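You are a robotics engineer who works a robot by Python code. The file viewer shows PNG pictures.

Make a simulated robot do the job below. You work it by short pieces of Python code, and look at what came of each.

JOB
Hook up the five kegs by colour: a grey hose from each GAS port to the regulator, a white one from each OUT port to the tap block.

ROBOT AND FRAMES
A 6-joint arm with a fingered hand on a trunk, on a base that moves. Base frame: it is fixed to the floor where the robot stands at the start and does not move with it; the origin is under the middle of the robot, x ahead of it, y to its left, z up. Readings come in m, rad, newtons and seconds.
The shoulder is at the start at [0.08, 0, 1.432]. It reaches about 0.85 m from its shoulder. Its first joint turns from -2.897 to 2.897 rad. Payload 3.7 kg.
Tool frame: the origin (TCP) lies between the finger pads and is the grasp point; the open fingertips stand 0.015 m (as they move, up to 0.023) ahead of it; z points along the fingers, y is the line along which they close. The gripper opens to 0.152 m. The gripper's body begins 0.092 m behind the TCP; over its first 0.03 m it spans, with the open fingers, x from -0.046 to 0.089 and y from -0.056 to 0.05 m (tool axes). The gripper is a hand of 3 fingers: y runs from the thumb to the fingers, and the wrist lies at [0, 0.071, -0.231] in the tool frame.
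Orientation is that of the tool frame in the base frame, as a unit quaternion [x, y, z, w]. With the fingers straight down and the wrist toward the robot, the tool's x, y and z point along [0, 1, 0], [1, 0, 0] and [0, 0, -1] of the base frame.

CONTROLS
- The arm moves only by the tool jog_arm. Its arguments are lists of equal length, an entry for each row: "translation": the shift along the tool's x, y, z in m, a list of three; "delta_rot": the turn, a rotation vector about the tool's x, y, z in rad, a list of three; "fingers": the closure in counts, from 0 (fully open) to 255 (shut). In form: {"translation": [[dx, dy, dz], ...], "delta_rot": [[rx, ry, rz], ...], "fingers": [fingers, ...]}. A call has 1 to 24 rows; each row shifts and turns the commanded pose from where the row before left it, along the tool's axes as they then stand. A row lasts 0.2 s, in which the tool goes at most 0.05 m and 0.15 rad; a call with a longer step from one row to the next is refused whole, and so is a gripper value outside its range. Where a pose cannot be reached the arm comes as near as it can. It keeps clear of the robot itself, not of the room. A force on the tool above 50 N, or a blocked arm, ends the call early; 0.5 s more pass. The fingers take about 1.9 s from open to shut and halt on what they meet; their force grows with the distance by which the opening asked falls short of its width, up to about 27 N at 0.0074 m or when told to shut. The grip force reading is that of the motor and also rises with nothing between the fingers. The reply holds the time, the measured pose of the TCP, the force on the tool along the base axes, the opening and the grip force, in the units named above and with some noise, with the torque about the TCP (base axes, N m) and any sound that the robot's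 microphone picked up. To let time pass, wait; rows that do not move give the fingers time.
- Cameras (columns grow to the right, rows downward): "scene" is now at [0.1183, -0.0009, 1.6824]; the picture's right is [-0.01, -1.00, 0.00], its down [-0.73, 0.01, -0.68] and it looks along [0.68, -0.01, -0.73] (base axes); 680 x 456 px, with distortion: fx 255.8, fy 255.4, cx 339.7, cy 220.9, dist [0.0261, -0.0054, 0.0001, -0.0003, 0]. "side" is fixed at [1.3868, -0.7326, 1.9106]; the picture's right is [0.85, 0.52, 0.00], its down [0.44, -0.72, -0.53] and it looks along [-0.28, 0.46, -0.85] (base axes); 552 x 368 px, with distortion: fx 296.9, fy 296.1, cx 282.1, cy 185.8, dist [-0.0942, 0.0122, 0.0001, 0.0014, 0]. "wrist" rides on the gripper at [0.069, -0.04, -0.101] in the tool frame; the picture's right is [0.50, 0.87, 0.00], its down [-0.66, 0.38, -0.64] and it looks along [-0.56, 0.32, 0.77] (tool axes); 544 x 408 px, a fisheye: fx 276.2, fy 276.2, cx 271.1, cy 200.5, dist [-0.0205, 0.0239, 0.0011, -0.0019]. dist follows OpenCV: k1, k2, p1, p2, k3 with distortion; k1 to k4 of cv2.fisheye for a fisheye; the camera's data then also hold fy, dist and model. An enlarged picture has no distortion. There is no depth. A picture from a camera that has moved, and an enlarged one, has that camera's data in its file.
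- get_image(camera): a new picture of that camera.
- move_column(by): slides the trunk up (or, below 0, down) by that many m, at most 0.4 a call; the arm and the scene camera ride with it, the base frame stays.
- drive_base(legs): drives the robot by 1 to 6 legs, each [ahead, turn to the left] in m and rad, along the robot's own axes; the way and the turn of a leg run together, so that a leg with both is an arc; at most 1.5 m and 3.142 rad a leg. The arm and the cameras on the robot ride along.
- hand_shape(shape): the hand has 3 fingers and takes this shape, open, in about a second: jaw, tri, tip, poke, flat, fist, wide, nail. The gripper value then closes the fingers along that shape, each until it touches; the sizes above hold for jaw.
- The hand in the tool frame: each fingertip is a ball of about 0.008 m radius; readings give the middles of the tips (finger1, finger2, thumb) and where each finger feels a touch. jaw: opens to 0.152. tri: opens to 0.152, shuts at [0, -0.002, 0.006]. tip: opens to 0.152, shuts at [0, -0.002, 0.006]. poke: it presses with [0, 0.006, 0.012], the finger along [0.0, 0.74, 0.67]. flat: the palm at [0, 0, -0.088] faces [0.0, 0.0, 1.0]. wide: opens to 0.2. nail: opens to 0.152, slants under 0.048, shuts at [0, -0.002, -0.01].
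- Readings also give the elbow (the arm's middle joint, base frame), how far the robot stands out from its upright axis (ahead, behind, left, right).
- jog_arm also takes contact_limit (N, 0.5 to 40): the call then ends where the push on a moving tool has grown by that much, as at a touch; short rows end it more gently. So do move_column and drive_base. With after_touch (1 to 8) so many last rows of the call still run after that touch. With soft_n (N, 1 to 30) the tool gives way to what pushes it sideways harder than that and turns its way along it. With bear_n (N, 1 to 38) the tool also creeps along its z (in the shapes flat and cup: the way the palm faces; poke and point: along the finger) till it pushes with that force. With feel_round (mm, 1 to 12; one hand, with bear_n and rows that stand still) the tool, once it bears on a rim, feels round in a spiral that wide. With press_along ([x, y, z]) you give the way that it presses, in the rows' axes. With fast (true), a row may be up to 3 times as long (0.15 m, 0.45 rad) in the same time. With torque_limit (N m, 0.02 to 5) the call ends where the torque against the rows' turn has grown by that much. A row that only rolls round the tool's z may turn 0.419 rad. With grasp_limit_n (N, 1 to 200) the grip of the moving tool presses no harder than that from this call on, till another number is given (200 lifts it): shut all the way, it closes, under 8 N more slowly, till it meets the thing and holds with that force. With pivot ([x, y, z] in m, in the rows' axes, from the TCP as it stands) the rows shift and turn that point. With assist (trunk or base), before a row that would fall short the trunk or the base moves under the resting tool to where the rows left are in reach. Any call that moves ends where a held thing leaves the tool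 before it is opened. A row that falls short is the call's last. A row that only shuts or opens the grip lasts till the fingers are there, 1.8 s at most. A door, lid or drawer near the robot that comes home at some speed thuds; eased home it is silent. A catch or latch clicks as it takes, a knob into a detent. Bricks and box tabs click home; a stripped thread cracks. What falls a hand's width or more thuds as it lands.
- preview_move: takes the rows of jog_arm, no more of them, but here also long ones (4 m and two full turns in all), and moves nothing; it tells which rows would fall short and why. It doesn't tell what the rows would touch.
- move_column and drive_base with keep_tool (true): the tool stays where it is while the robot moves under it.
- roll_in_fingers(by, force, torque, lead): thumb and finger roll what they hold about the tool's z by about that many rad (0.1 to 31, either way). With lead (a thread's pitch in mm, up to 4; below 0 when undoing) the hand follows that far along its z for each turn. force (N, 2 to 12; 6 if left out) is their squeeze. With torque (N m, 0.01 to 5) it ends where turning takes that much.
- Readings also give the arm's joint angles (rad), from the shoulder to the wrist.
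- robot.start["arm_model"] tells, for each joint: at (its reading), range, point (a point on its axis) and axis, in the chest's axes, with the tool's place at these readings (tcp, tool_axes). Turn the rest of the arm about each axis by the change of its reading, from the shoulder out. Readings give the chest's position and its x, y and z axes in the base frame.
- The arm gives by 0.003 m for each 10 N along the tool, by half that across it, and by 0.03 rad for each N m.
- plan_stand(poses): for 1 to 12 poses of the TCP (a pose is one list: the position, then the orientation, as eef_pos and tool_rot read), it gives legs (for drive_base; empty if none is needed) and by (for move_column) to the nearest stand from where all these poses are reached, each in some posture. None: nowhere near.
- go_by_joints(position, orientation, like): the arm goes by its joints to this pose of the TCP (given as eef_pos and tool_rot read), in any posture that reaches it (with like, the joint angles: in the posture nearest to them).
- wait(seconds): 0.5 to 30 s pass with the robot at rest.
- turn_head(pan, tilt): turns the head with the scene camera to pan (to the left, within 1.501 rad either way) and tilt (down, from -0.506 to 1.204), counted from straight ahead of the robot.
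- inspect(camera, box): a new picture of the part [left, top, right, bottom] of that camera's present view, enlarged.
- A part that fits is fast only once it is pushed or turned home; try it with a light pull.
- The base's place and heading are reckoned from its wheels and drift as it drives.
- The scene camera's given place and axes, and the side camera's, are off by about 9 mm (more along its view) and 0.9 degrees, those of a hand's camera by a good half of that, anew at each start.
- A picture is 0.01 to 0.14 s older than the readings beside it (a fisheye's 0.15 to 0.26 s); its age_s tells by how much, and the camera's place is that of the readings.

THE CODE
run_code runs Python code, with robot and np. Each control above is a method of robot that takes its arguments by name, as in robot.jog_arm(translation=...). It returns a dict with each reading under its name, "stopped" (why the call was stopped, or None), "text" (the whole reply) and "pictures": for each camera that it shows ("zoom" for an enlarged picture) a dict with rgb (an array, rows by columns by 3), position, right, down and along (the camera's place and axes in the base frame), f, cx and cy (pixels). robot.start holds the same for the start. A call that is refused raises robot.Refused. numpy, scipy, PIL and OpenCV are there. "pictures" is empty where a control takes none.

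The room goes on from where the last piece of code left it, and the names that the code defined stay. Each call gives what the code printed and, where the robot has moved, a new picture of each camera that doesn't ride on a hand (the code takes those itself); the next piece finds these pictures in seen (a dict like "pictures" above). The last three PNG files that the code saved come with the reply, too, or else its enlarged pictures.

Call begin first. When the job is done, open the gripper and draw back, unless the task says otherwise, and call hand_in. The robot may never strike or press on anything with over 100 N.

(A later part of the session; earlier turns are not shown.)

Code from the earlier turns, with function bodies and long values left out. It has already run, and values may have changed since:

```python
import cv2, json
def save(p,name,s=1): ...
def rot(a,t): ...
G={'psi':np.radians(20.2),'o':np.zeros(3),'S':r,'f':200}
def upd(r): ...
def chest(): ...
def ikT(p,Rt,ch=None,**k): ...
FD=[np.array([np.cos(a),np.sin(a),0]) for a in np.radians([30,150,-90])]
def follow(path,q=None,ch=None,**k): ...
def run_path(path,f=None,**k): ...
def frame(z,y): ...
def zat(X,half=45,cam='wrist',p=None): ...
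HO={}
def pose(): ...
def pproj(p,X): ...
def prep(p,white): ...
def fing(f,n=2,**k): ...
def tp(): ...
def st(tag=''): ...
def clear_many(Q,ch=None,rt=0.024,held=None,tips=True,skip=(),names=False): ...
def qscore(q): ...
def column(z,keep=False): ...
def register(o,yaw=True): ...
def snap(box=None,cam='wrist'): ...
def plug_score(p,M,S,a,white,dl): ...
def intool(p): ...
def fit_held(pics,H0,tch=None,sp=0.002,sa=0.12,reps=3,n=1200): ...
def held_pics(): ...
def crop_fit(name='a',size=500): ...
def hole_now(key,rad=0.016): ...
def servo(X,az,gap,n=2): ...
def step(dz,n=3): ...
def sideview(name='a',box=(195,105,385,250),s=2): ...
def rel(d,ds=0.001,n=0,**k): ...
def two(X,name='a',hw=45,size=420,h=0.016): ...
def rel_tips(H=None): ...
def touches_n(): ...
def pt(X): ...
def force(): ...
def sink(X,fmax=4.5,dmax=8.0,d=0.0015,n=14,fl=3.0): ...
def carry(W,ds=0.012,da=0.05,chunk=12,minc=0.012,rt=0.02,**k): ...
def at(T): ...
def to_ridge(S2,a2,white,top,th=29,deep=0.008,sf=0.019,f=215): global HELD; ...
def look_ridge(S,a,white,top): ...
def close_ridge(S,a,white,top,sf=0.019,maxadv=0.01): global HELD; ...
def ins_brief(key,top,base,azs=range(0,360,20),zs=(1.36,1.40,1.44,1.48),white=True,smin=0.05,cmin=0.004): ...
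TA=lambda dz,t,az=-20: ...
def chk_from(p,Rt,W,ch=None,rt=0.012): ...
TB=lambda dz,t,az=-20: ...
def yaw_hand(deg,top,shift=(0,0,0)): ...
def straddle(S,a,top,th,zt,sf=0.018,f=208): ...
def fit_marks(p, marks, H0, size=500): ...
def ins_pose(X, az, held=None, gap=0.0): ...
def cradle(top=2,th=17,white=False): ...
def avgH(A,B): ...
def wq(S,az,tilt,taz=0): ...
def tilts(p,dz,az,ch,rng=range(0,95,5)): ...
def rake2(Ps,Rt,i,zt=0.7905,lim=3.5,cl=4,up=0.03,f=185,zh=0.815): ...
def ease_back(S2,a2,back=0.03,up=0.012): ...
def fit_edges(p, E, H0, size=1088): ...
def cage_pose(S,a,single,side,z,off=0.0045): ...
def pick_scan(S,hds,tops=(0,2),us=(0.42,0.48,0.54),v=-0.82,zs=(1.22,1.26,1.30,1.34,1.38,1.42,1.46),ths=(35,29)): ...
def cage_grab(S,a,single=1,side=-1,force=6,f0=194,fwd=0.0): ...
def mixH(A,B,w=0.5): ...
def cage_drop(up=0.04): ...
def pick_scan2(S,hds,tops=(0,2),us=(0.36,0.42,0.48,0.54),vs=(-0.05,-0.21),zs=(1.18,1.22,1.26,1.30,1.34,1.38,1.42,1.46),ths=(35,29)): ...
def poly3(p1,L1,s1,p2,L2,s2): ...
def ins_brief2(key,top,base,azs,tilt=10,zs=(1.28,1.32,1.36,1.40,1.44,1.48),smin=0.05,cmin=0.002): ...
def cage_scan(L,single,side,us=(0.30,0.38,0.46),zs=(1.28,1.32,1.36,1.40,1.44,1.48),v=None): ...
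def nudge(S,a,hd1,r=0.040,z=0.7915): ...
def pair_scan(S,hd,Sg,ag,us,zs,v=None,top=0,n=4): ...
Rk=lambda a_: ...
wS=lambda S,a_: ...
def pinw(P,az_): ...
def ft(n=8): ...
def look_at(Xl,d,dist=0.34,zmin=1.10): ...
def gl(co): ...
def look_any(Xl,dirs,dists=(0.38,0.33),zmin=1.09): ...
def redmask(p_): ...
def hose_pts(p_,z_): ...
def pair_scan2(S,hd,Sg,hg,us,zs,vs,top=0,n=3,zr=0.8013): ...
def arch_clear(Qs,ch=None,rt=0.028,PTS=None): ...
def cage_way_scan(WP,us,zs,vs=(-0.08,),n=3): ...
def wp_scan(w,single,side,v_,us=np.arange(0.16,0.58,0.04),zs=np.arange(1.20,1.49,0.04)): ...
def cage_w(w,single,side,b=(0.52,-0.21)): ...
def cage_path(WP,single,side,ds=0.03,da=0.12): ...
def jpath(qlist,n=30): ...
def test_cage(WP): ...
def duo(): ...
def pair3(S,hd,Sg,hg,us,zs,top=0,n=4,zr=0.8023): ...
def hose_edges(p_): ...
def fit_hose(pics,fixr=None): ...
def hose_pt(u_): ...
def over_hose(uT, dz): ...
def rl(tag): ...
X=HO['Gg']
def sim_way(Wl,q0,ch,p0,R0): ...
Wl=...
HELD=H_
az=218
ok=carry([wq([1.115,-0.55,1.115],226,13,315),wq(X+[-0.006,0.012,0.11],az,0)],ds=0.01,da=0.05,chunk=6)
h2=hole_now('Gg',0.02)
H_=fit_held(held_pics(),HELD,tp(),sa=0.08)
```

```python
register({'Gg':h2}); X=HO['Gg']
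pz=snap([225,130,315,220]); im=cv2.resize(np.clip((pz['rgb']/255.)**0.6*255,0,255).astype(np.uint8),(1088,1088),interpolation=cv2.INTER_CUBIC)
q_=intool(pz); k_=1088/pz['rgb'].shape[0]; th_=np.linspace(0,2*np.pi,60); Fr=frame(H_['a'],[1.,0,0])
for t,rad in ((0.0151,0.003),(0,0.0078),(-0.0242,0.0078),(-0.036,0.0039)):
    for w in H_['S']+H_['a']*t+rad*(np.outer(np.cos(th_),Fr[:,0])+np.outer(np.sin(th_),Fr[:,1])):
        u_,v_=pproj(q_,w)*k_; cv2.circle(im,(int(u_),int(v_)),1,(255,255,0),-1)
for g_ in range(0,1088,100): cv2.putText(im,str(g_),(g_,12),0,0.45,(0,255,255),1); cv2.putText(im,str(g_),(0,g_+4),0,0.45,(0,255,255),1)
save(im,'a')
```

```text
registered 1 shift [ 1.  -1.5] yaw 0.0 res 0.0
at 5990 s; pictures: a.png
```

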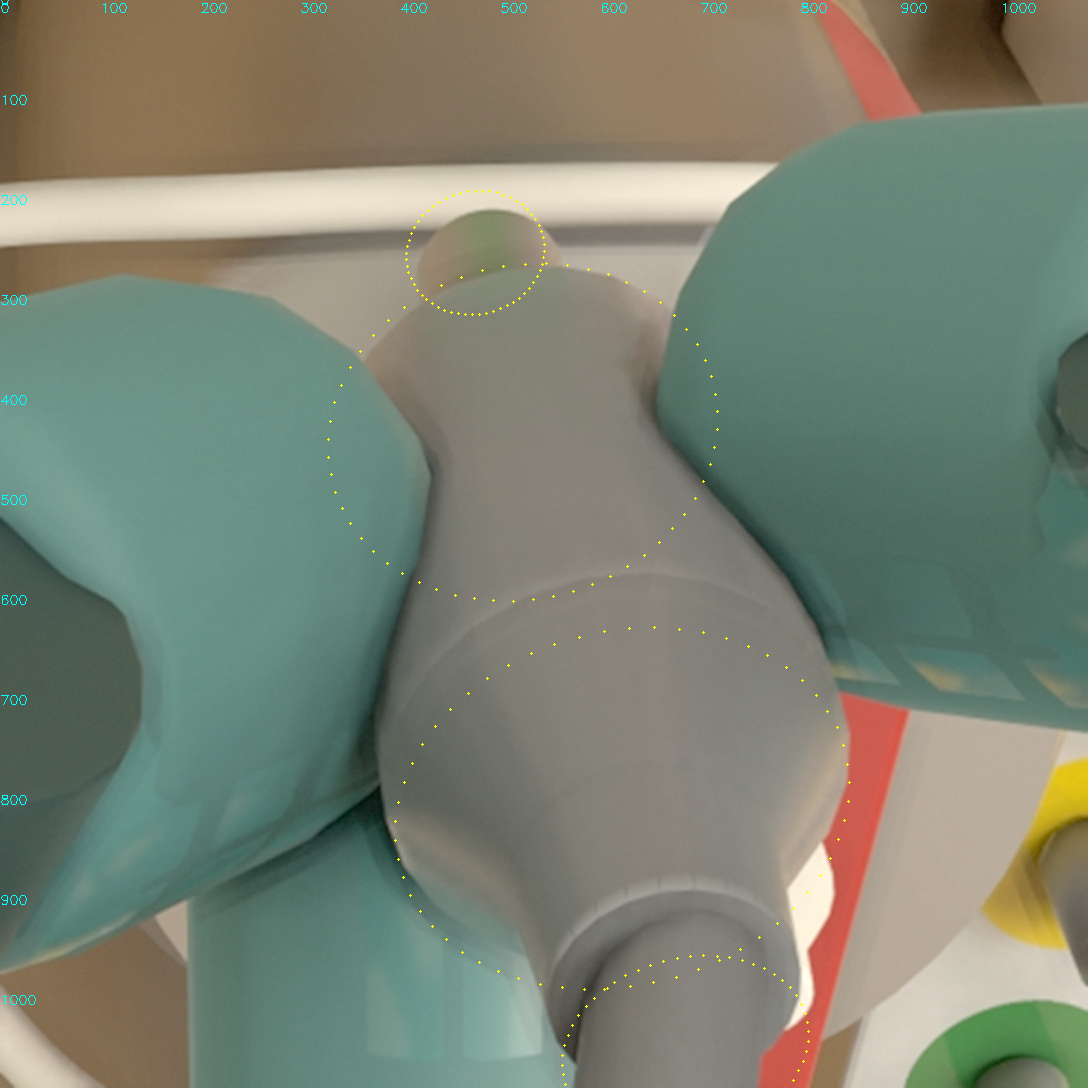

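```python
He=fit_edges(pz,[(0.0143,0.003,209,413,553),(0,0.0078,265,None,None),(-0.0242,0.0078,574,376,850),(-0.036,0.0039,877,547,800)],H_); rel_tips(He)
HELD=mixH(H_,He,0.85); rel_tips()
c_,C_=chest()
for azf in (212,216,220,225,230):
    row=[]
    for zc_ in (1.40,1.38,1.36):
        pe,Re=ins_pose(X,np.radians(azf),gap=0.004); che=(np.array([c_[0],c_[1],zc_]),C_); qe=[q_ for q_ in ikT(pe,Re,che) if q_[4]<0]
        if qe: row.append((zc_,round(qscore(qe[0]),2),qe[0][5].round(2),clear_many(np.array(qe[:1]),(che[0]-[0,0,0.019],C_),rt=0.016,tips=False,names=True)[:3]))
    print(azf,row)
```

```text
[ 4.6  0.3 17.2] [-0.135 -0.079  0.988] th 9.0 [ 2.2  0.1 -0.3 -2.6 -0.7  1.8 -1.4  1.3 -0.1 -0.3 -0.5  1.3  0.4  0.
 -0.  -0.1 -0.2 -0.2]
tips (behind shoulder, left, up) mm [[12.4, -2.2, 11.4], [13.9, -8.7, -10.0], [13.3, 6.4, -11.0]]
tips (behind shoulder, left, up) mm [[12.4, -2.1, 11.4], [14.1, -8.5, -9.9], [13.3, 6.6, -10.9]]
212 [(1.4, np.float64(0.06), np.float64(2.94), (0.0214, 'plugGo', 'f1m')), (1.38, np.float64(0.06), np.float64(2.94), (0.0214, 'plugGo', 'f1m')), (1.36, np.float64(0.06), np.float64(2.94), (0.0214, 'plugGo', 'f1m'))]
216 [(1.4, np.float64(0.15), np.float64(2.86), (0.0197, 'plugGo', 'f1m')), (1.38, np.float64(0.14), np.float64(2.86), (0.0197, 'plugGo', 'f1m')), (1.36, np.float64(0.14), np.float64(2.86), (0.0197, 'plugGo', 'f1m'))]
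220 [(1.4, np.float64(0.21), np.float64(2.77), (0.0182, 'plugGo', 'f1m')), (1.38, np.float64(0.22), np.float64(2.78), (0.0182, 'plugGo', 'f1m')), (1.36, np.float64(0.22), np.float64(2.78), (0.0182, 'plugGo', 'f1m'))]
225 [(1.4, np.float64(0.23), np.float64(2.67), (0.0164, 'plugGo', 'f1m')), (1.38, np.float64(0.27), np.float64(2.68), (0.0164, 'plugGo', 'f1m')), (1.36, np.float64(0.3), np.float64(2.69), (0.0164, 'plugGo', 'f1m'))]
230 [(1.4, np.float64(0.24), np.float64(2.57), (0.0148, 'plugGo', 'f1m')), (1.38, np.float64(0.28), np.float64(2.58), (0.0148, 'plugGo', 'f1m')), (1.36, np.float64(0.31), np.float64(2.59), (0.0148, 'plugGo', 'f1m'))]
at 5990 s; pictures: none, as the robot has not moved
```

```python
az=225
ok=carry([wq(X+[0,0,0.115],az,0)],ds=0.006,da=0.04)
if ok:
    r=upd(robot.move_column(by=-0.085,contact_limit=3)); print(r['stopped']); st('down'); print(pt(X))
    h2=hole_now('Gg',0.012)
    save(snap([150,40,390,280]),'a'); save(zat(X+[0,0,0.02],28,'side'),'b')
```

```text
4 (0.0882, 'plugGo', 'f1tip', 2) ([[0.67, 0.96, 0.84, 0.13, -1.2, 2.72], [0.67, 0.97, 0.82, 0.15, -1.19, 2.68]], 'q2min', np.float64(0.94))
carried z 1.1067 tipz [1.1023 1.1053 1.1037] r [0.0184 0.0074 0.0094] tz [0.0073 0.0011 0.0022] [True, True, True] chord 9.1 0.0147 26.8 [-0.1, 0.3, 0.0]
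None
down z 1.0213 tipz [1.0168 1.0198 1.0183] r [0.0184 0.0074 0.0094] tz [0.0073 0.0011 0.0022] [True, True, True] chord 7.4 0.0146 26.9 [-0.2, 0.2, 0.3]
[ 0.3 -0.7 14.9]
hole Gg [ 0.4 -0.6] r 3.62
at 6001 s; pictures: scene, side, a.png, b.png
```

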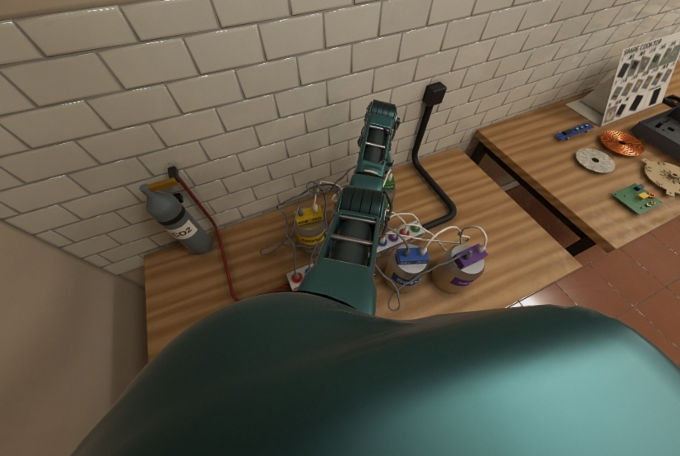

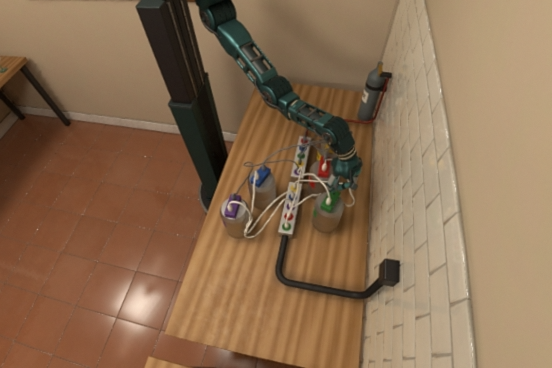

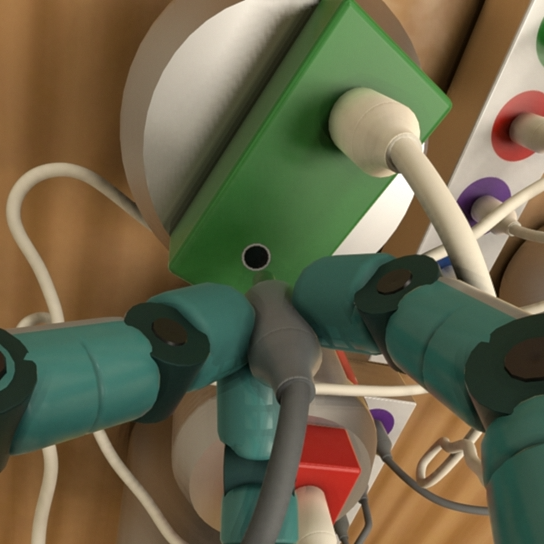

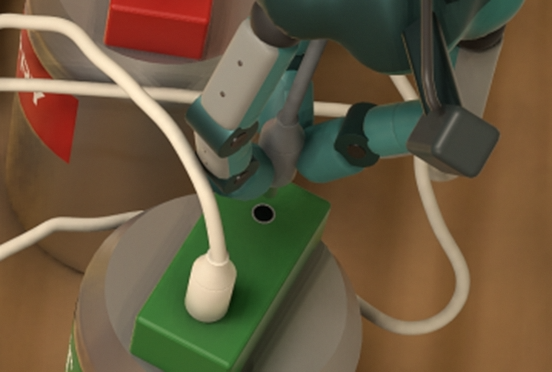

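```python
register({'Gg':h2}); X=HO['Gg']
HELD['S']=HELD['S']+FD[0]*0.0006
print(servo(X,az,0.004)); print(pt(X)); st()
def overlay_held(H,name='a'):
    pz=snap([225,130,315,220]); im=cv2.resize(np.clip((pz['rgb']/255.)**0.6*255,0,255).astype(np.uint8),(1088,1088),interpolation=cv2.INTER_CUBIC)
    q_=intool(pz); k_=1088/pz['rgb'].shape[0]; th_=np.linspace(0,2*np.pi,60); Fr=frame(H['a'],[1.,0,0])
    for t,rad in ((0.0143,0.003),(0,0.0078),(-0.0242,0.0078),(-0.036,0.0039)):
        for w in H['S']+H['a']*t+rad*(np.outer(np.cos(th_),Fr[:,0])+np.outer(np.sin(th_),Fr[:,1])):
            u_,v_=pproj(q_,w)*k_; cv2.circle(im,(int(u_),int(v_)),1,(255,255,0),-1)
    for t in th_:
        u_,v_=pproj(pz,X+0.0037*np.array([np.cos(t),np.sin(t),0]))*k_; cv2.circle(im,(int(u_),int(v_)),1,(0,255,255),-1)
    for g_ in range(0,1088,100): cv2.putText(im,str(g_),(g_,12),0,0.45,(0,255,255),1); cv2.putText(im,str(g_),(0,g_+4),0,0.45,(0,255,255),1)
    save(im,name); return pz
pz=overlay_held(HELD); two(X,'b')
```

```text
registered 1 shift [ 0.4 -0.6] yaw 0.0 res 0.0
(array([-0.0005, -0.0006, -0.0007]), 0.0048)
[0.5 0.7 4.7]
 z 1.011 tipz [1.0065 1.0095 1.008 ] r [0.0184 0.0074 0.0094] tz [0.0073 0.0011 0.0022] [True, True, True] chord 6.8 0.0146 27.8 [-0.6, -1.0, 1.2]
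at 6008 s; pictures: scene, side, a.png, b.png
```

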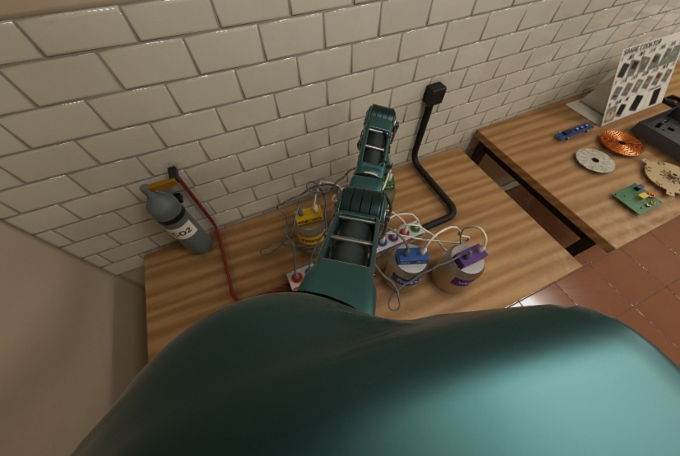

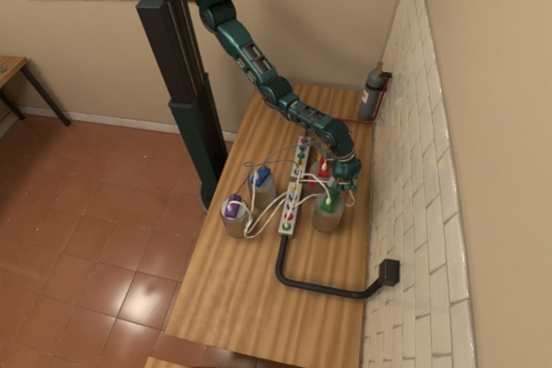

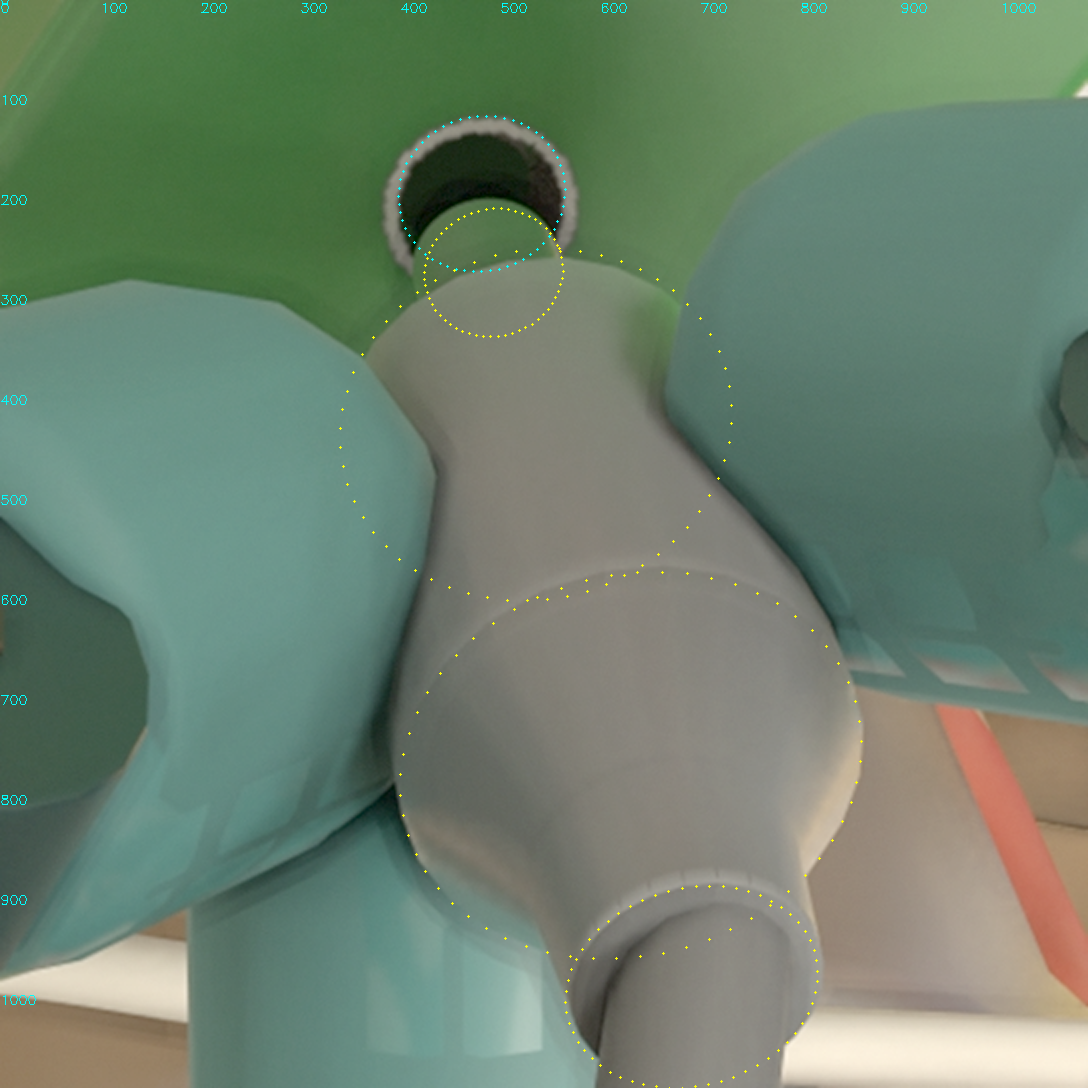

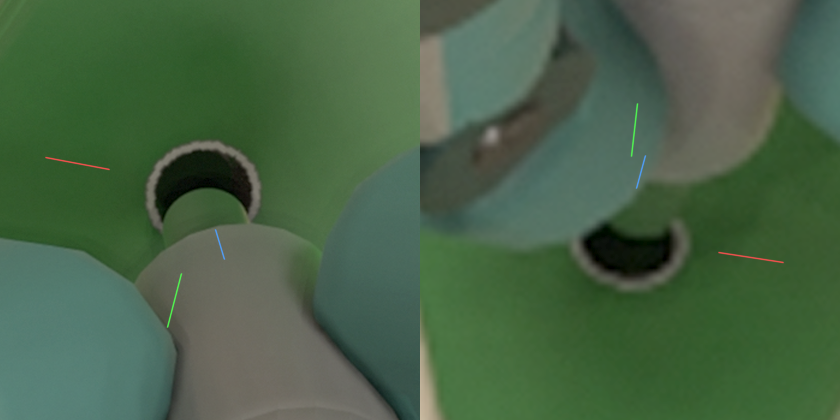

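```python
rel([-0.0007,0,0],n=2); print(pt(X))
z_,F=sink(X,fmax=4.0,dmax=8.0,d=0.0015,n=12,fl=2.5); print(pt(X),F); st()
two(X,'b'); pz=overlay_held(HELD)
```

```text
[-0.6  1.1  4. ]
[(2.5, -0.4, 0.4), (1.4, 0.1, 0.4), (-0.9, 0.2, 0.1), (-0.8, 1.6, 1.2)]
[-0.6  1.5 -0.8] [-0.18  1.2   1.64]
 z 1.0055 tipz [1.0003 1.0036 1.0013] r [0.0195 0.0059 0.0079] tz [0.0082 0.0016 0.0036] [True, True, True] chord 8.4 0.0128 20.5 [-0.4, 1.7, 1.9]
at 6018 s; pictures: scene, side, b.png, a.png
```

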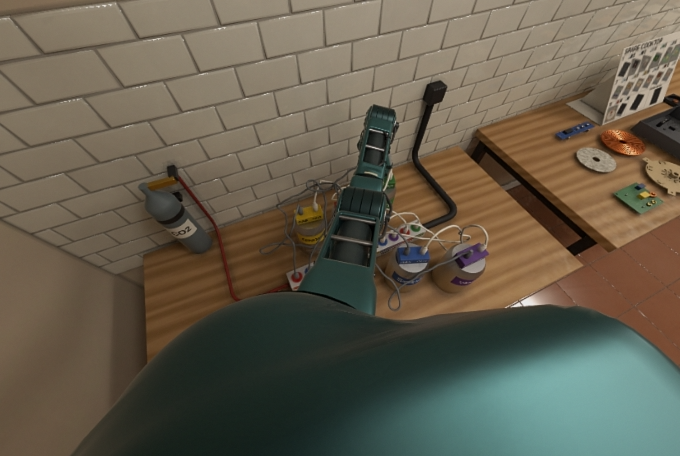

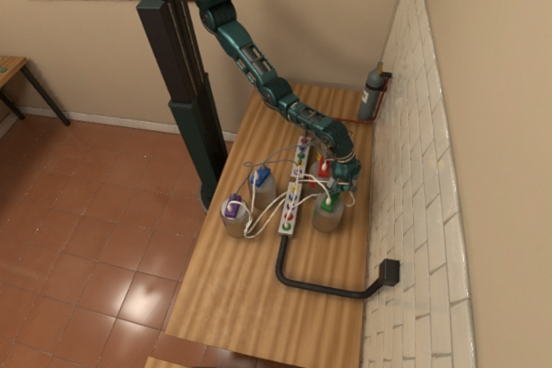

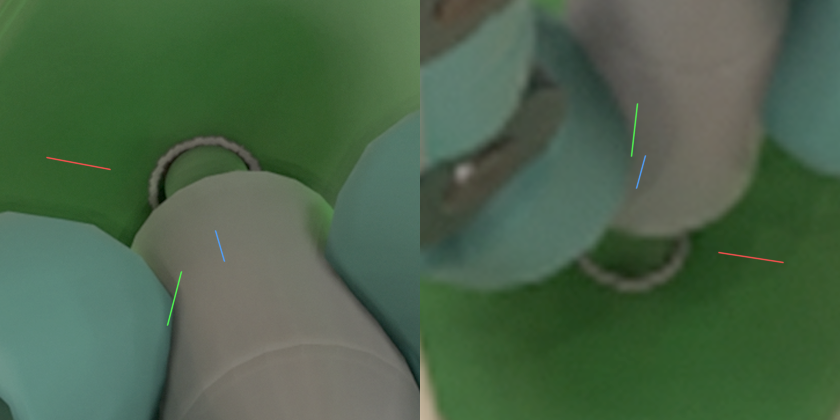

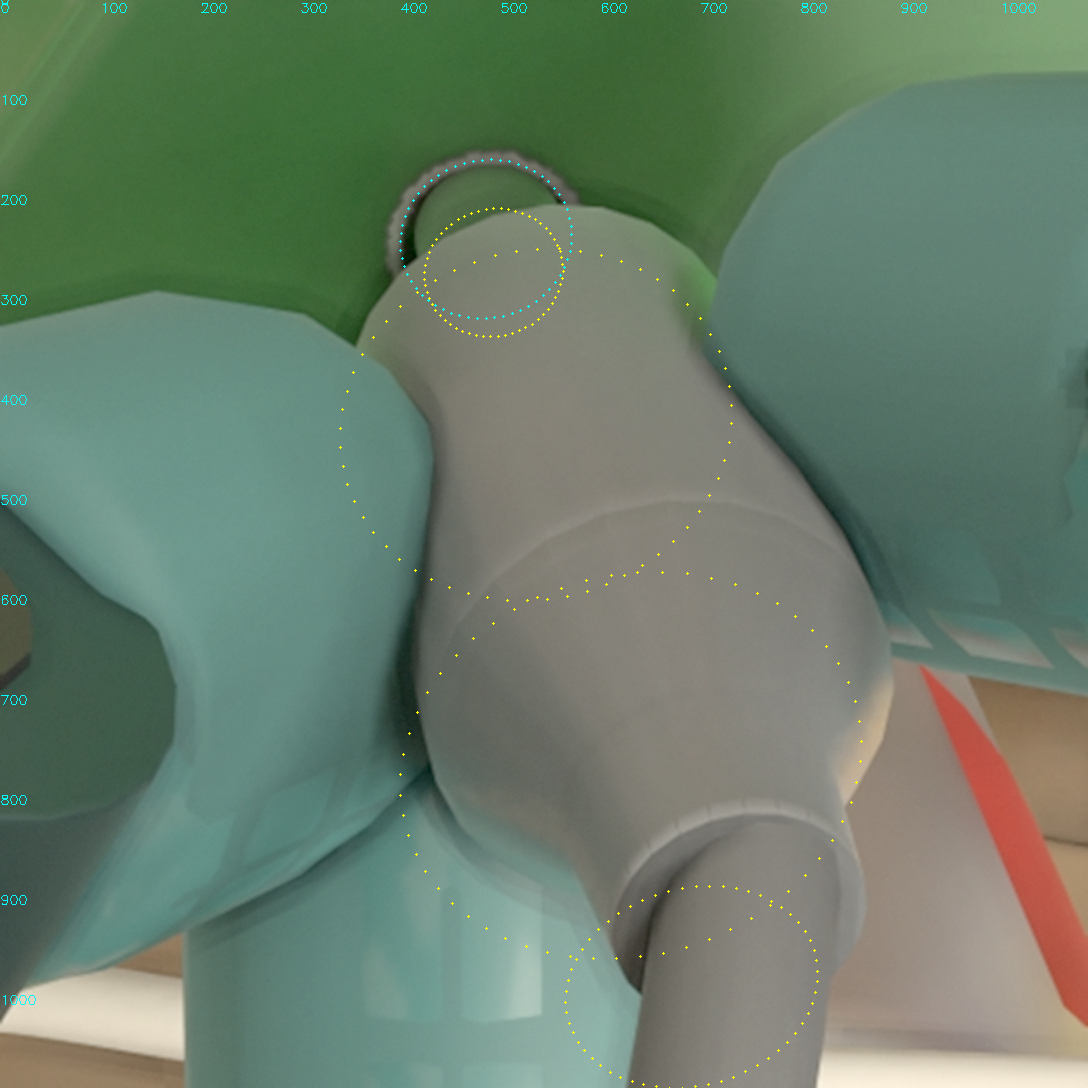

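```python
He=fit_edges(pz,[(0.0135,0.003,167,415,None),(0,0.0078,205,None,None),(-0.0242,0.0078,500,415,892),(-0.036,0.0039,800,612,865)],HELD); rel_tips(He)
fing(255,1,grasp_limit_n=12); st('12N')
HELD=He; pp,RR=pose(); print(pt(X),RR@HELD['a'])
```

```text
[ 7.  -0.6 17.1] [-0.161 -0.108  0.981] th 11.2 [ 2.2 -0.4 -2.5 -0.7  2.4 -0.8  1.2 -0.8 -0.5  0.2  1.   0.2  0.3 -0.2
 -0.   0.1 -0.1]
tips (behind shoulder, left, up) mm [[11.4, -3.9, 11.7], [13.7, -9.0, -11.4], [11.4, 3.1, -12.0]]
12N z 1.0062 tipz [1.001  1.0045 1.0019] r [0.0195 0.0037 0.0079] tz [0.0082 0.0015 0.0036] [True, True, True] chord 5.8 0.0114 13.5 [-0.8, 1.3, 2.6]
[ 0.8 -0.4  0.2] [ 0.03044368  0.03143756 -0.99904197]
at 6023 s; pictures: scene, side
```

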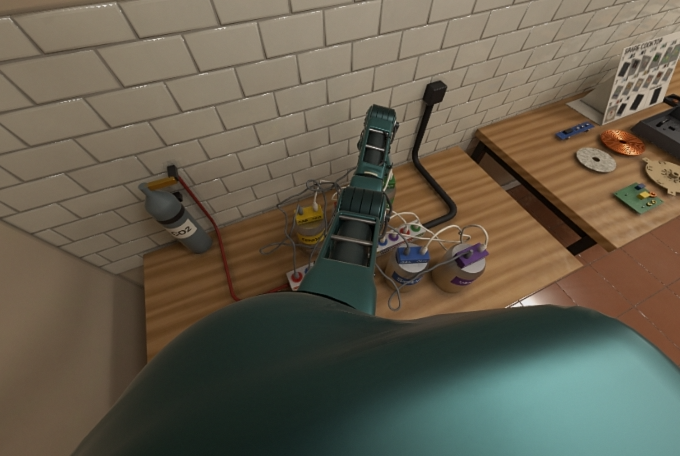

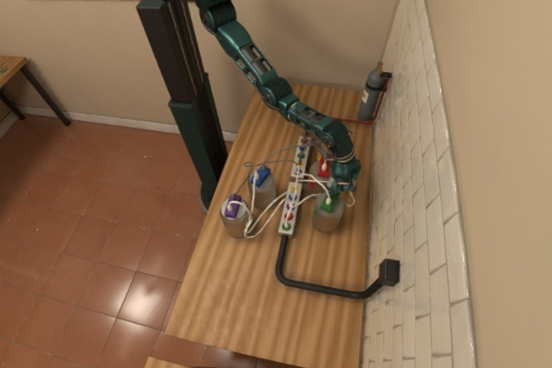

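```python
pz=overlay_held(HELD); two(X,'b'); print(tp(),G['S']['fingertips'])
```

```text
[[0.0135, 0.0063, 0.0063], [0.0015, 0.001, 0.003], [0.0033, -0.0044, 0.0043]] [[0.0169, 0.0098, 0.0082], [-0.0028, 0.0024, 0.0015], [0.0002, -0.0079, 0.0036]]
at 6027 s; pictures: a.png, b.png
```

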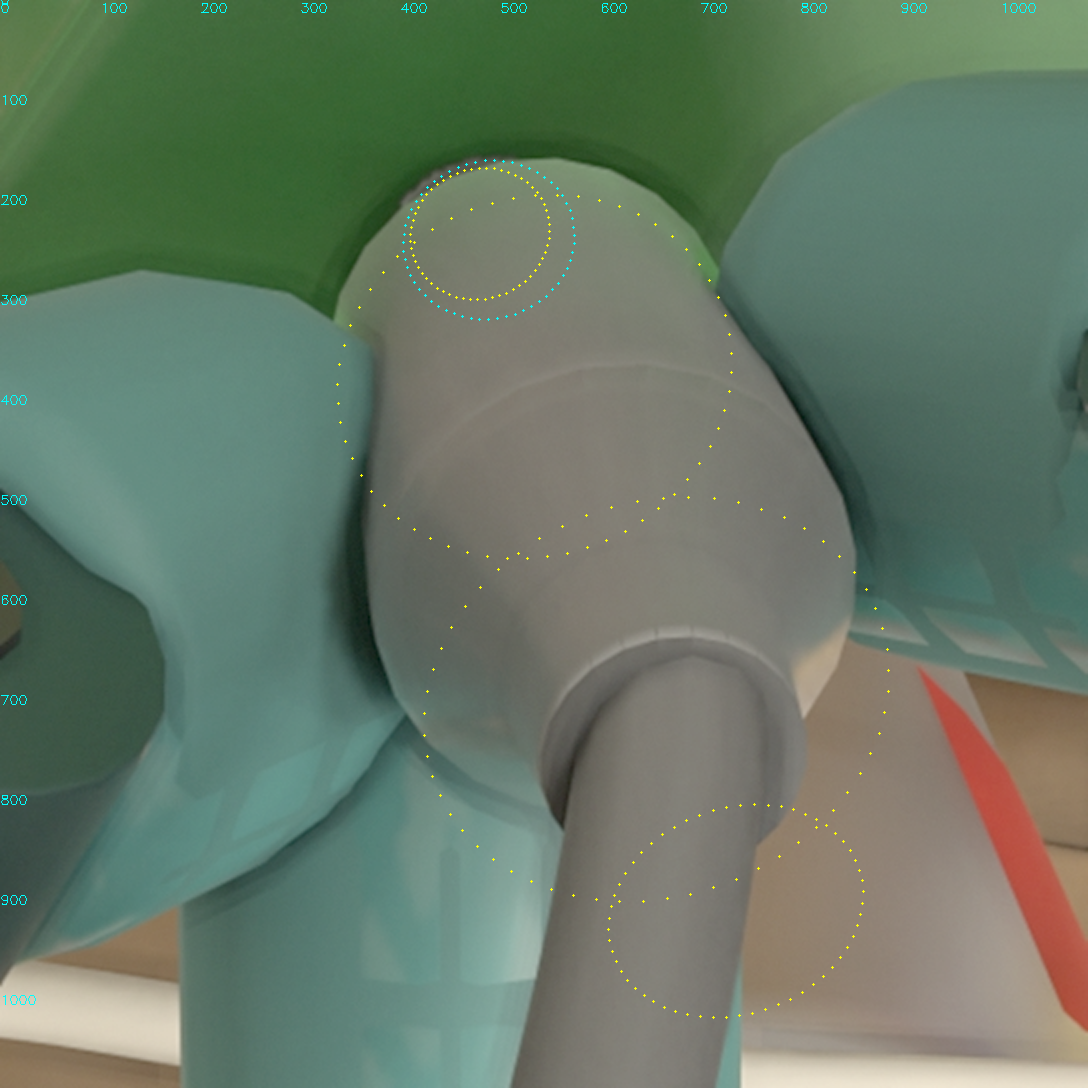

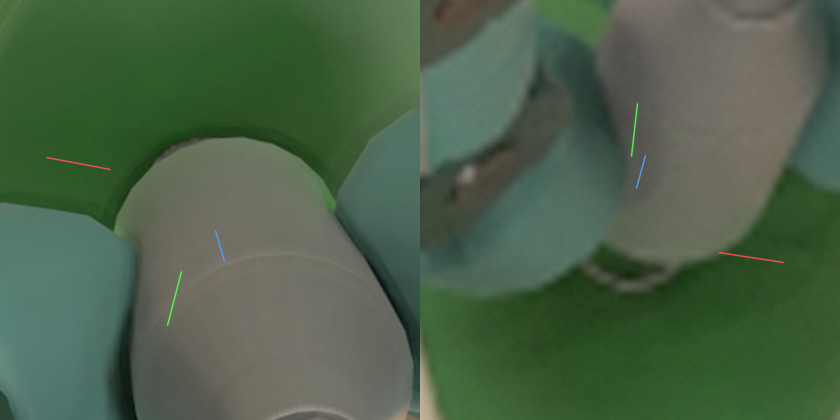

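```python
r=upd(robot.jog_arm(translation=[[0,0,0]],delta_rot=[[0,0,0]],fingers=[255],grasp_limit_n=3.5)); st('3.5N'); print(tp())
def lean_fit(pz,depths=(0.0,0.001,0.002),rng=0.5):
    G['buried']=True; M_=prep(pz,False); c0=np.zeros(2); out=None
    for span,n_,dl,dd in ((rng,35,0.001,depths[len(depths)//2:len(depths)//2+1]),(0.06,17,0.0004,depths)):
        g_=np.linspace(-span,span,n_); T_=np.array([(c0[0]+a_,c0[1]+b_,d_) for a_ in g_ for b_ in g_ for d_ in dd])
        A_=np.c_[-T_[:,:2],-np.ones(len(T_))]; A_/=np.linalg.norm(A_,axis=1)[:,None]; S_=X-A_*(0.0151-T_[:,2:3])
        sc=plug_score(pz,M_,S_,A_,False,dl); i=int(np.argmax(sc)); c0=T_[i,:2]; out=(S_[i],A_[i],T_[i],float(sc[i]))
    G['buried']=False; print('lean deg',np.degrees(np.arctan(out[2][:2])).round(1),'depth',out[2][2],'score',round(out[3],3)); return out
pz0=snap([205,110,335,240]); S_,a_,T_,sc_=lean_fit(pz0)
t_=tp(); pp,RR=pose(); did=False
if t_[0] is not None and t_[2] is not None:
    Cm=pp+RR@((np.array(t_[0])+np.array(t_[2]))/2); dd=Cm-S_; off_=np.linalg.norm(dd-a_*(dd@a_)); print('pinch middle off the fitted axis',round(off_*1000,1))
    if off_<0.006 and sc_>0.25:
        HELD={'S':RR.T@(S_-pp),'a':RR.T@a_,'white':False}
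        ax=np.cross(a_,[0,0,-1.]); an=np.arcsin(np.linalg.norm(ax)); ax/=np.linalg.norm(ax)
        path=[]; m_=max(2,int(np.ceil(an/0.06)))
        for k in range(1,m_+1): Rc=rot(ax,an*k/m_); path.append((X+Rc@(pp-X),Rc@RR))
        qs,wv=follow(path,tips=False,rt=0.016); print(np.degrees(an).round(1),wv,None if qs is None else qs[-1].round(2))
        if qs is not None:
            run_path(path); st('upright'); print(pt(X))
            r=rel([0,0,-0.008],0.002,contact_limit=3.0); st('sunk'); print(pt(X)); did=True
pz1=snap([205,110,335,240])
im=pz0['rgb'].copy()
for t,rad in ((0,0.0078),(-0.0242,0.0078),(-0.036,0.0039)):
    Fr=frame(a_,[1.,0,0])
    for w in S_+a_*t+rad*(np.outer(np.cos(th_[::2]),Fr[:,0])+np.outer(np.sin(th_[::2]),Fr[:,1])):
        u_,v_=pproj(pz0,w); cv2.circle(im,(int(u_),int(v_)),1,(255,255,0),-1)
save(np.hstack([im,pz1['rgb']]),'a'); save(zat(X+[0,0,0.02],23,'side'),'b')
```

```text
3.5N z 1.0054 tipz [1.0008 1.0037 0.9999] r [0.0191 0.003  0.0113] tz [0.0075 0.0016 0.0046] [True, False, True] chord None 0.0092 3.6 [0.4, 1.8, 1.9]
[[0.0135, 0.004, 0.0079], None, [0.0045, -0.007, 0.006]]
lean deg [ 6.3 -9.7] depth 0.001 score 0.49
pinch middle off the fitted axis 2.6
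11.5 (0.0307, 'plugGo', 'f1m', 0) [ 0.64  0.75  1.16  0.08 -1.12  2.68]
upright z 1.003 tipz [0.9984 0.9977 0.9969] r [0.017  0.0064 0.0128] tz [0.008  0.0037 0.0071] [True, False, True] chord None 0.0067 3.2 [-1.0, 1.3, -0.4]
[ 0.4 -1.  -1.8]
STOPPED stopped in row 4: the force on the tool changed by as much a
sunk z 1.0015 tipz [0.997  0.9962 0.9954] r [0.017  0.0064 0.0128] tz [0.008  0.0037 0.0071] [True, False, True] chord None 0.0066 2.6 [0.1, 0.5, 0.2]
[-1.3 -0.7 -3.3]
at 6035 s; pictures: scene, side, a.png, b.png
```

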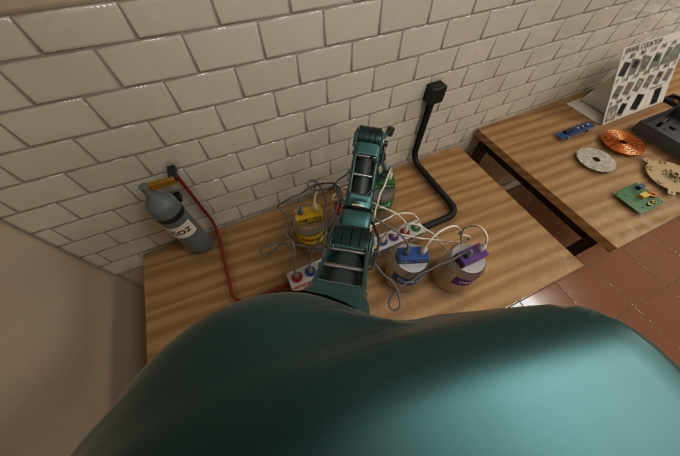

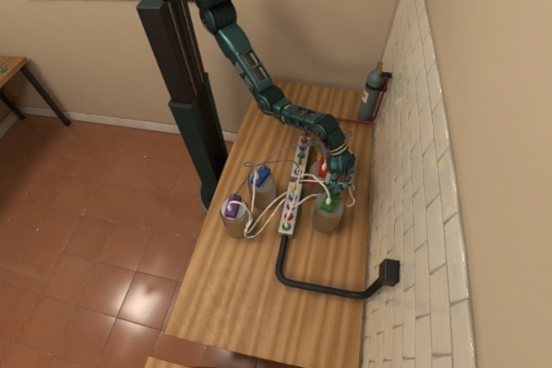

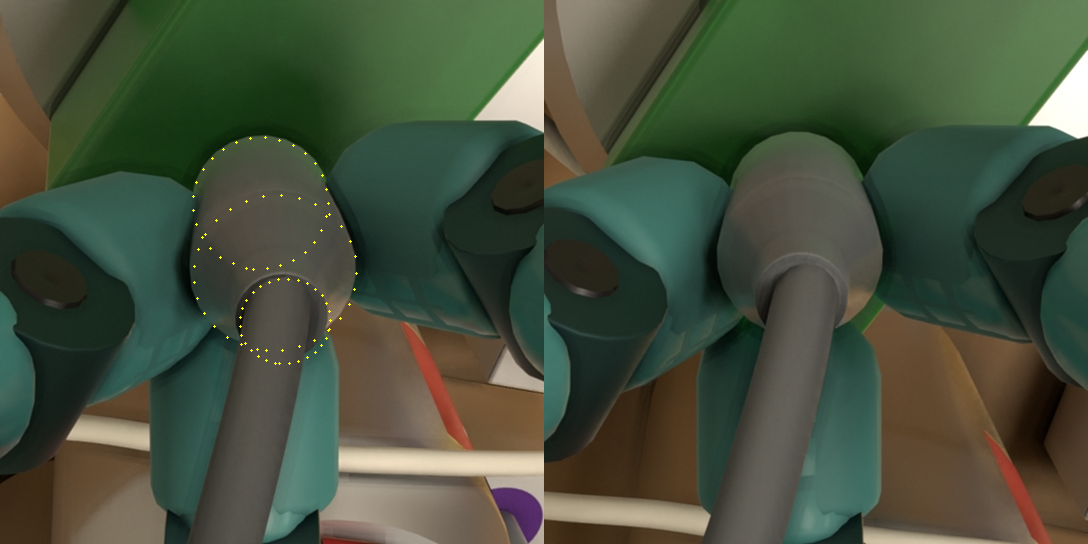

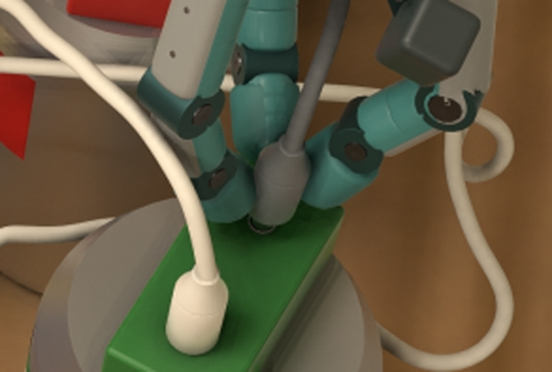

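```python
def lean_fit2(pics,depths,rng=0.35):
    G['buried']=True; Ms=[prep(p_,False) for p_ in pics]; c0=np.zeros(2); out=None
    for span,n_,dl,dd in ((rng,25,0.001,depths[len(depths)//2:len(depths)//2+1]),(0.07,11,0.0005,depths)):
        g_=np.linspace(-span,span,n_); T_=np.array([(c0[0]+a_,c0[1]+b_,d_) for a_ in g_ for b_ in g_ for d_ in dd])
        A_=np.c_[-T_[:,:2],-np.ones(len(T_))]; A_/=np.linalg.norm(A_,axis=1)[:,None]; S_=X-[0,0,1]*T_[:,2:3]*0.5-A_*(0.0151-T_[:,2:3]*0.5)
        sc=sum(plug_score(p_,M_,S_,A_,False,max(dl,1.1*np.linalg.norm(X-p_['position'])/p_['f'])) for p_,M_ in zip(pics,Ms))/len(pics); i=int(np.argmax(sc)); c0=T_[i,:2]; out=(S_[i]-[0,0,0],A_[i],T_[i],float(sc[i]))
    G['buried']=False; print('lean deg',np.degrees(np.arctan(out[2][:2])).round(1),'depth',out[2][2],'score',round(out[3],3)); return out
def ov(p_,S_,a_):
    im=p_['rgb'].copy(); Fr=frame(a_,[1.,0,0])
    for t,rad in ((0,0.0078),(-0.0242,0.0078),(-0.036,0.0039)):
        for w in S_+a_*t+rad*(np.outer(np.cos(th_[::2]),Fr[:,0])+np.outer(np.sin(th_[::2]),Fr[:,1])):
            u_,v_=pproj(p_,w); cv2.circle(im,(int(u_),int(v_)),1,(255,255,0),-1)
    return im
pz0=snap([205,110,335,240]); S_,a_,T_,sc_=lean_fit2([pz0],(0.001,0.002,0.003,0.004,0.005))
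pp,RR=pose(); HELD={'S':RR.T@(S_-pp),'a':RR.T@a_,'white':False}; print(pt(X))
if sc_>0.3 and touches_n()>=2:
    Cm=S_-a_*0.012; d=(X-Cm)*[1,1,0]; print('shift',(d*1000).round(1)); 
    if np.linalg.norm(d)>0.0008: rel(d*min(1.1,0.006/np.linalg.norm(d)),0.002,n=1)
    HELD['a']=pose()[1].T@np.array([0,0,-1.]); HELD['S']=pose()[1].T@(X+[0,0,0.0151-T_[2]]-pose()[0]); st('shifted')
    log=[]
    for i in range(6):
        r=step(-0.0013,2); F=r.get('mean force',r['wrist_force']); log.append((pt(X)[2],F))
        if F[2]>3.5 or np.hypot(F[0],F[1])>2.3 or pt(X)[2]<-8.5: break
    print(log); st('sunk')
pz1=snap([205,110,335,240]); save(np.hstack([ov(pz0,S_,a_),pz1['rgb']]),'a'); save(zat(X+[0,0,0.02],23,'side'),'b')
```

```text
lean deg [ 0.8 -1.5] depth 0.001 score 0.49
[-0.  0. -1.]
shift [-0.4  0.7 -0. ]
shifted z 1.0015 tipz [0.997  0.9962 0.9954] r [0.017  0.0064 0.0128] tz [0.008  0.0037 0.0071] [True, False, True] chord None 0.0066 2.8 [-0.7, 0.7, -0.4]
[(np.float64(-2.1), [-0.06, 0.43, 2.37]), (np.float64(-2.0), [-0.66, 0.96, 3.89])]
sunk z 1.0005 tipz [0.996  0.9963 0.9944] r [0.017  0.0052 0.0128] tz [0.008  0.0029 0.0071] [True, False, True] chord None 0.0077 3.6 [-0.7, 0.7, 3.6]
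at 6036 s; pictures: scene, side, a.png, b.png
```

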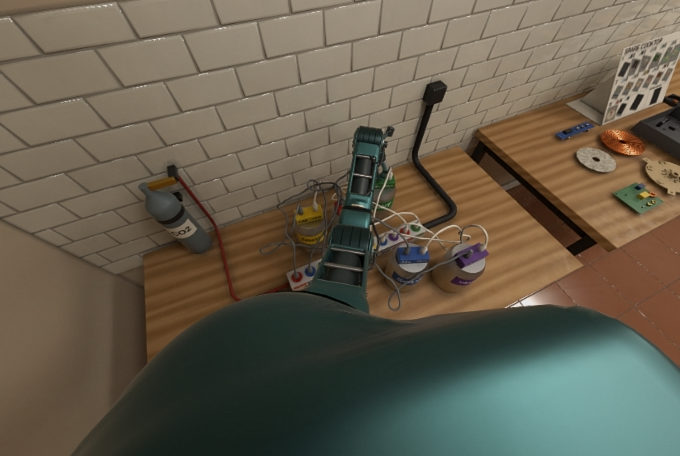

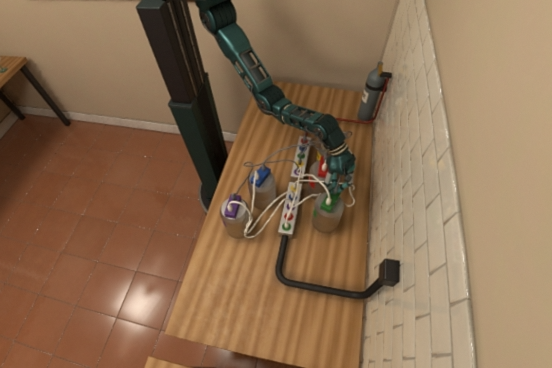

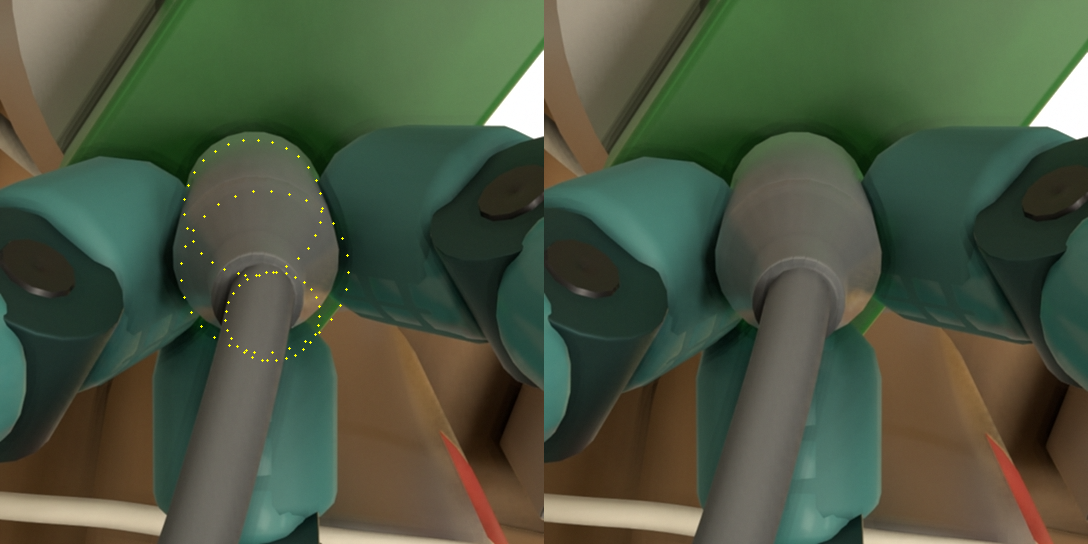

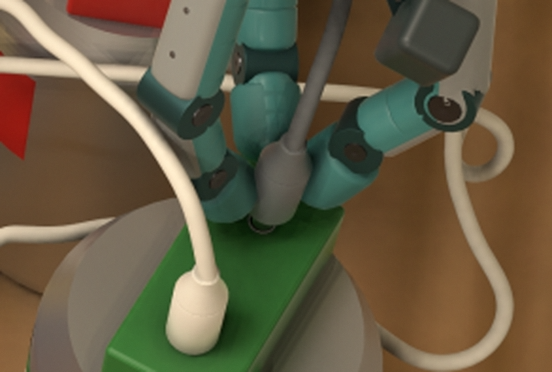

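```python
r=step(0.0008,2); st('eased')
pz=snap([215,125,315,225]); im=cv2.resize(np.clip((pz['rgb']/255.)**0.6*255,0,255).astype(np.uint8),(1088,1088),interpolation=cv2.INTER_CUBIC)
for g_ in range(0,1088,100): cv2.putText(im,str(g_),(g_,12),0,0.45,(0,255,255),1); cv2.putText(im,str(g_),(0,g_+4),0,0.45,(0,255,255),1)
save(im,'a')
sz=zat(X+[0,0,0.025],12,'side'); im=cv2.resize(np.clip((sz['rgb']/255.)**0.6*255,0,255).astype(np.uint8),None,fx=2,fy=2,interpolation=cv2.INTER_CUBIC)
for g_ in range(0,1088,100): cv2.putText(im,str(g_),(g_,12),0,0.45,(0,255,255),1); cv2.putText(im,str(g_),(0,g_+4),0,0.45,(0,255,255),1)
for h_ in (0,0.015,0.039,0.051):
    u_,v_=pproj(sz,X+[0,0,h_])*2; cv2.circle(im,(int(u_),int(v_)),3,(255,255,0),-1)
save(im,'b'); print(tp(),G['S']['fingertips'])
```

```text
eased z 1.0003 tipz [0.9958 0.9961 0.9942] r [0.017  0.0052 0.0128] tz [0.008  0.0029 0.0071] [True, False, True] chord None 0.0077 3.8 [-0.7, 0.3, 3.7]
[[0.0125, 0.0029, 0.0077], None, [0.0042, -0.0084, 0.0065]] [[0.0145, 0.0088, 0.008], [-0.0045, 0.0026, 0.0029], [-0.0003, -0.0128, 0.0071]]
at 6037 s; pictures: scene, side, a.png, b.png
```

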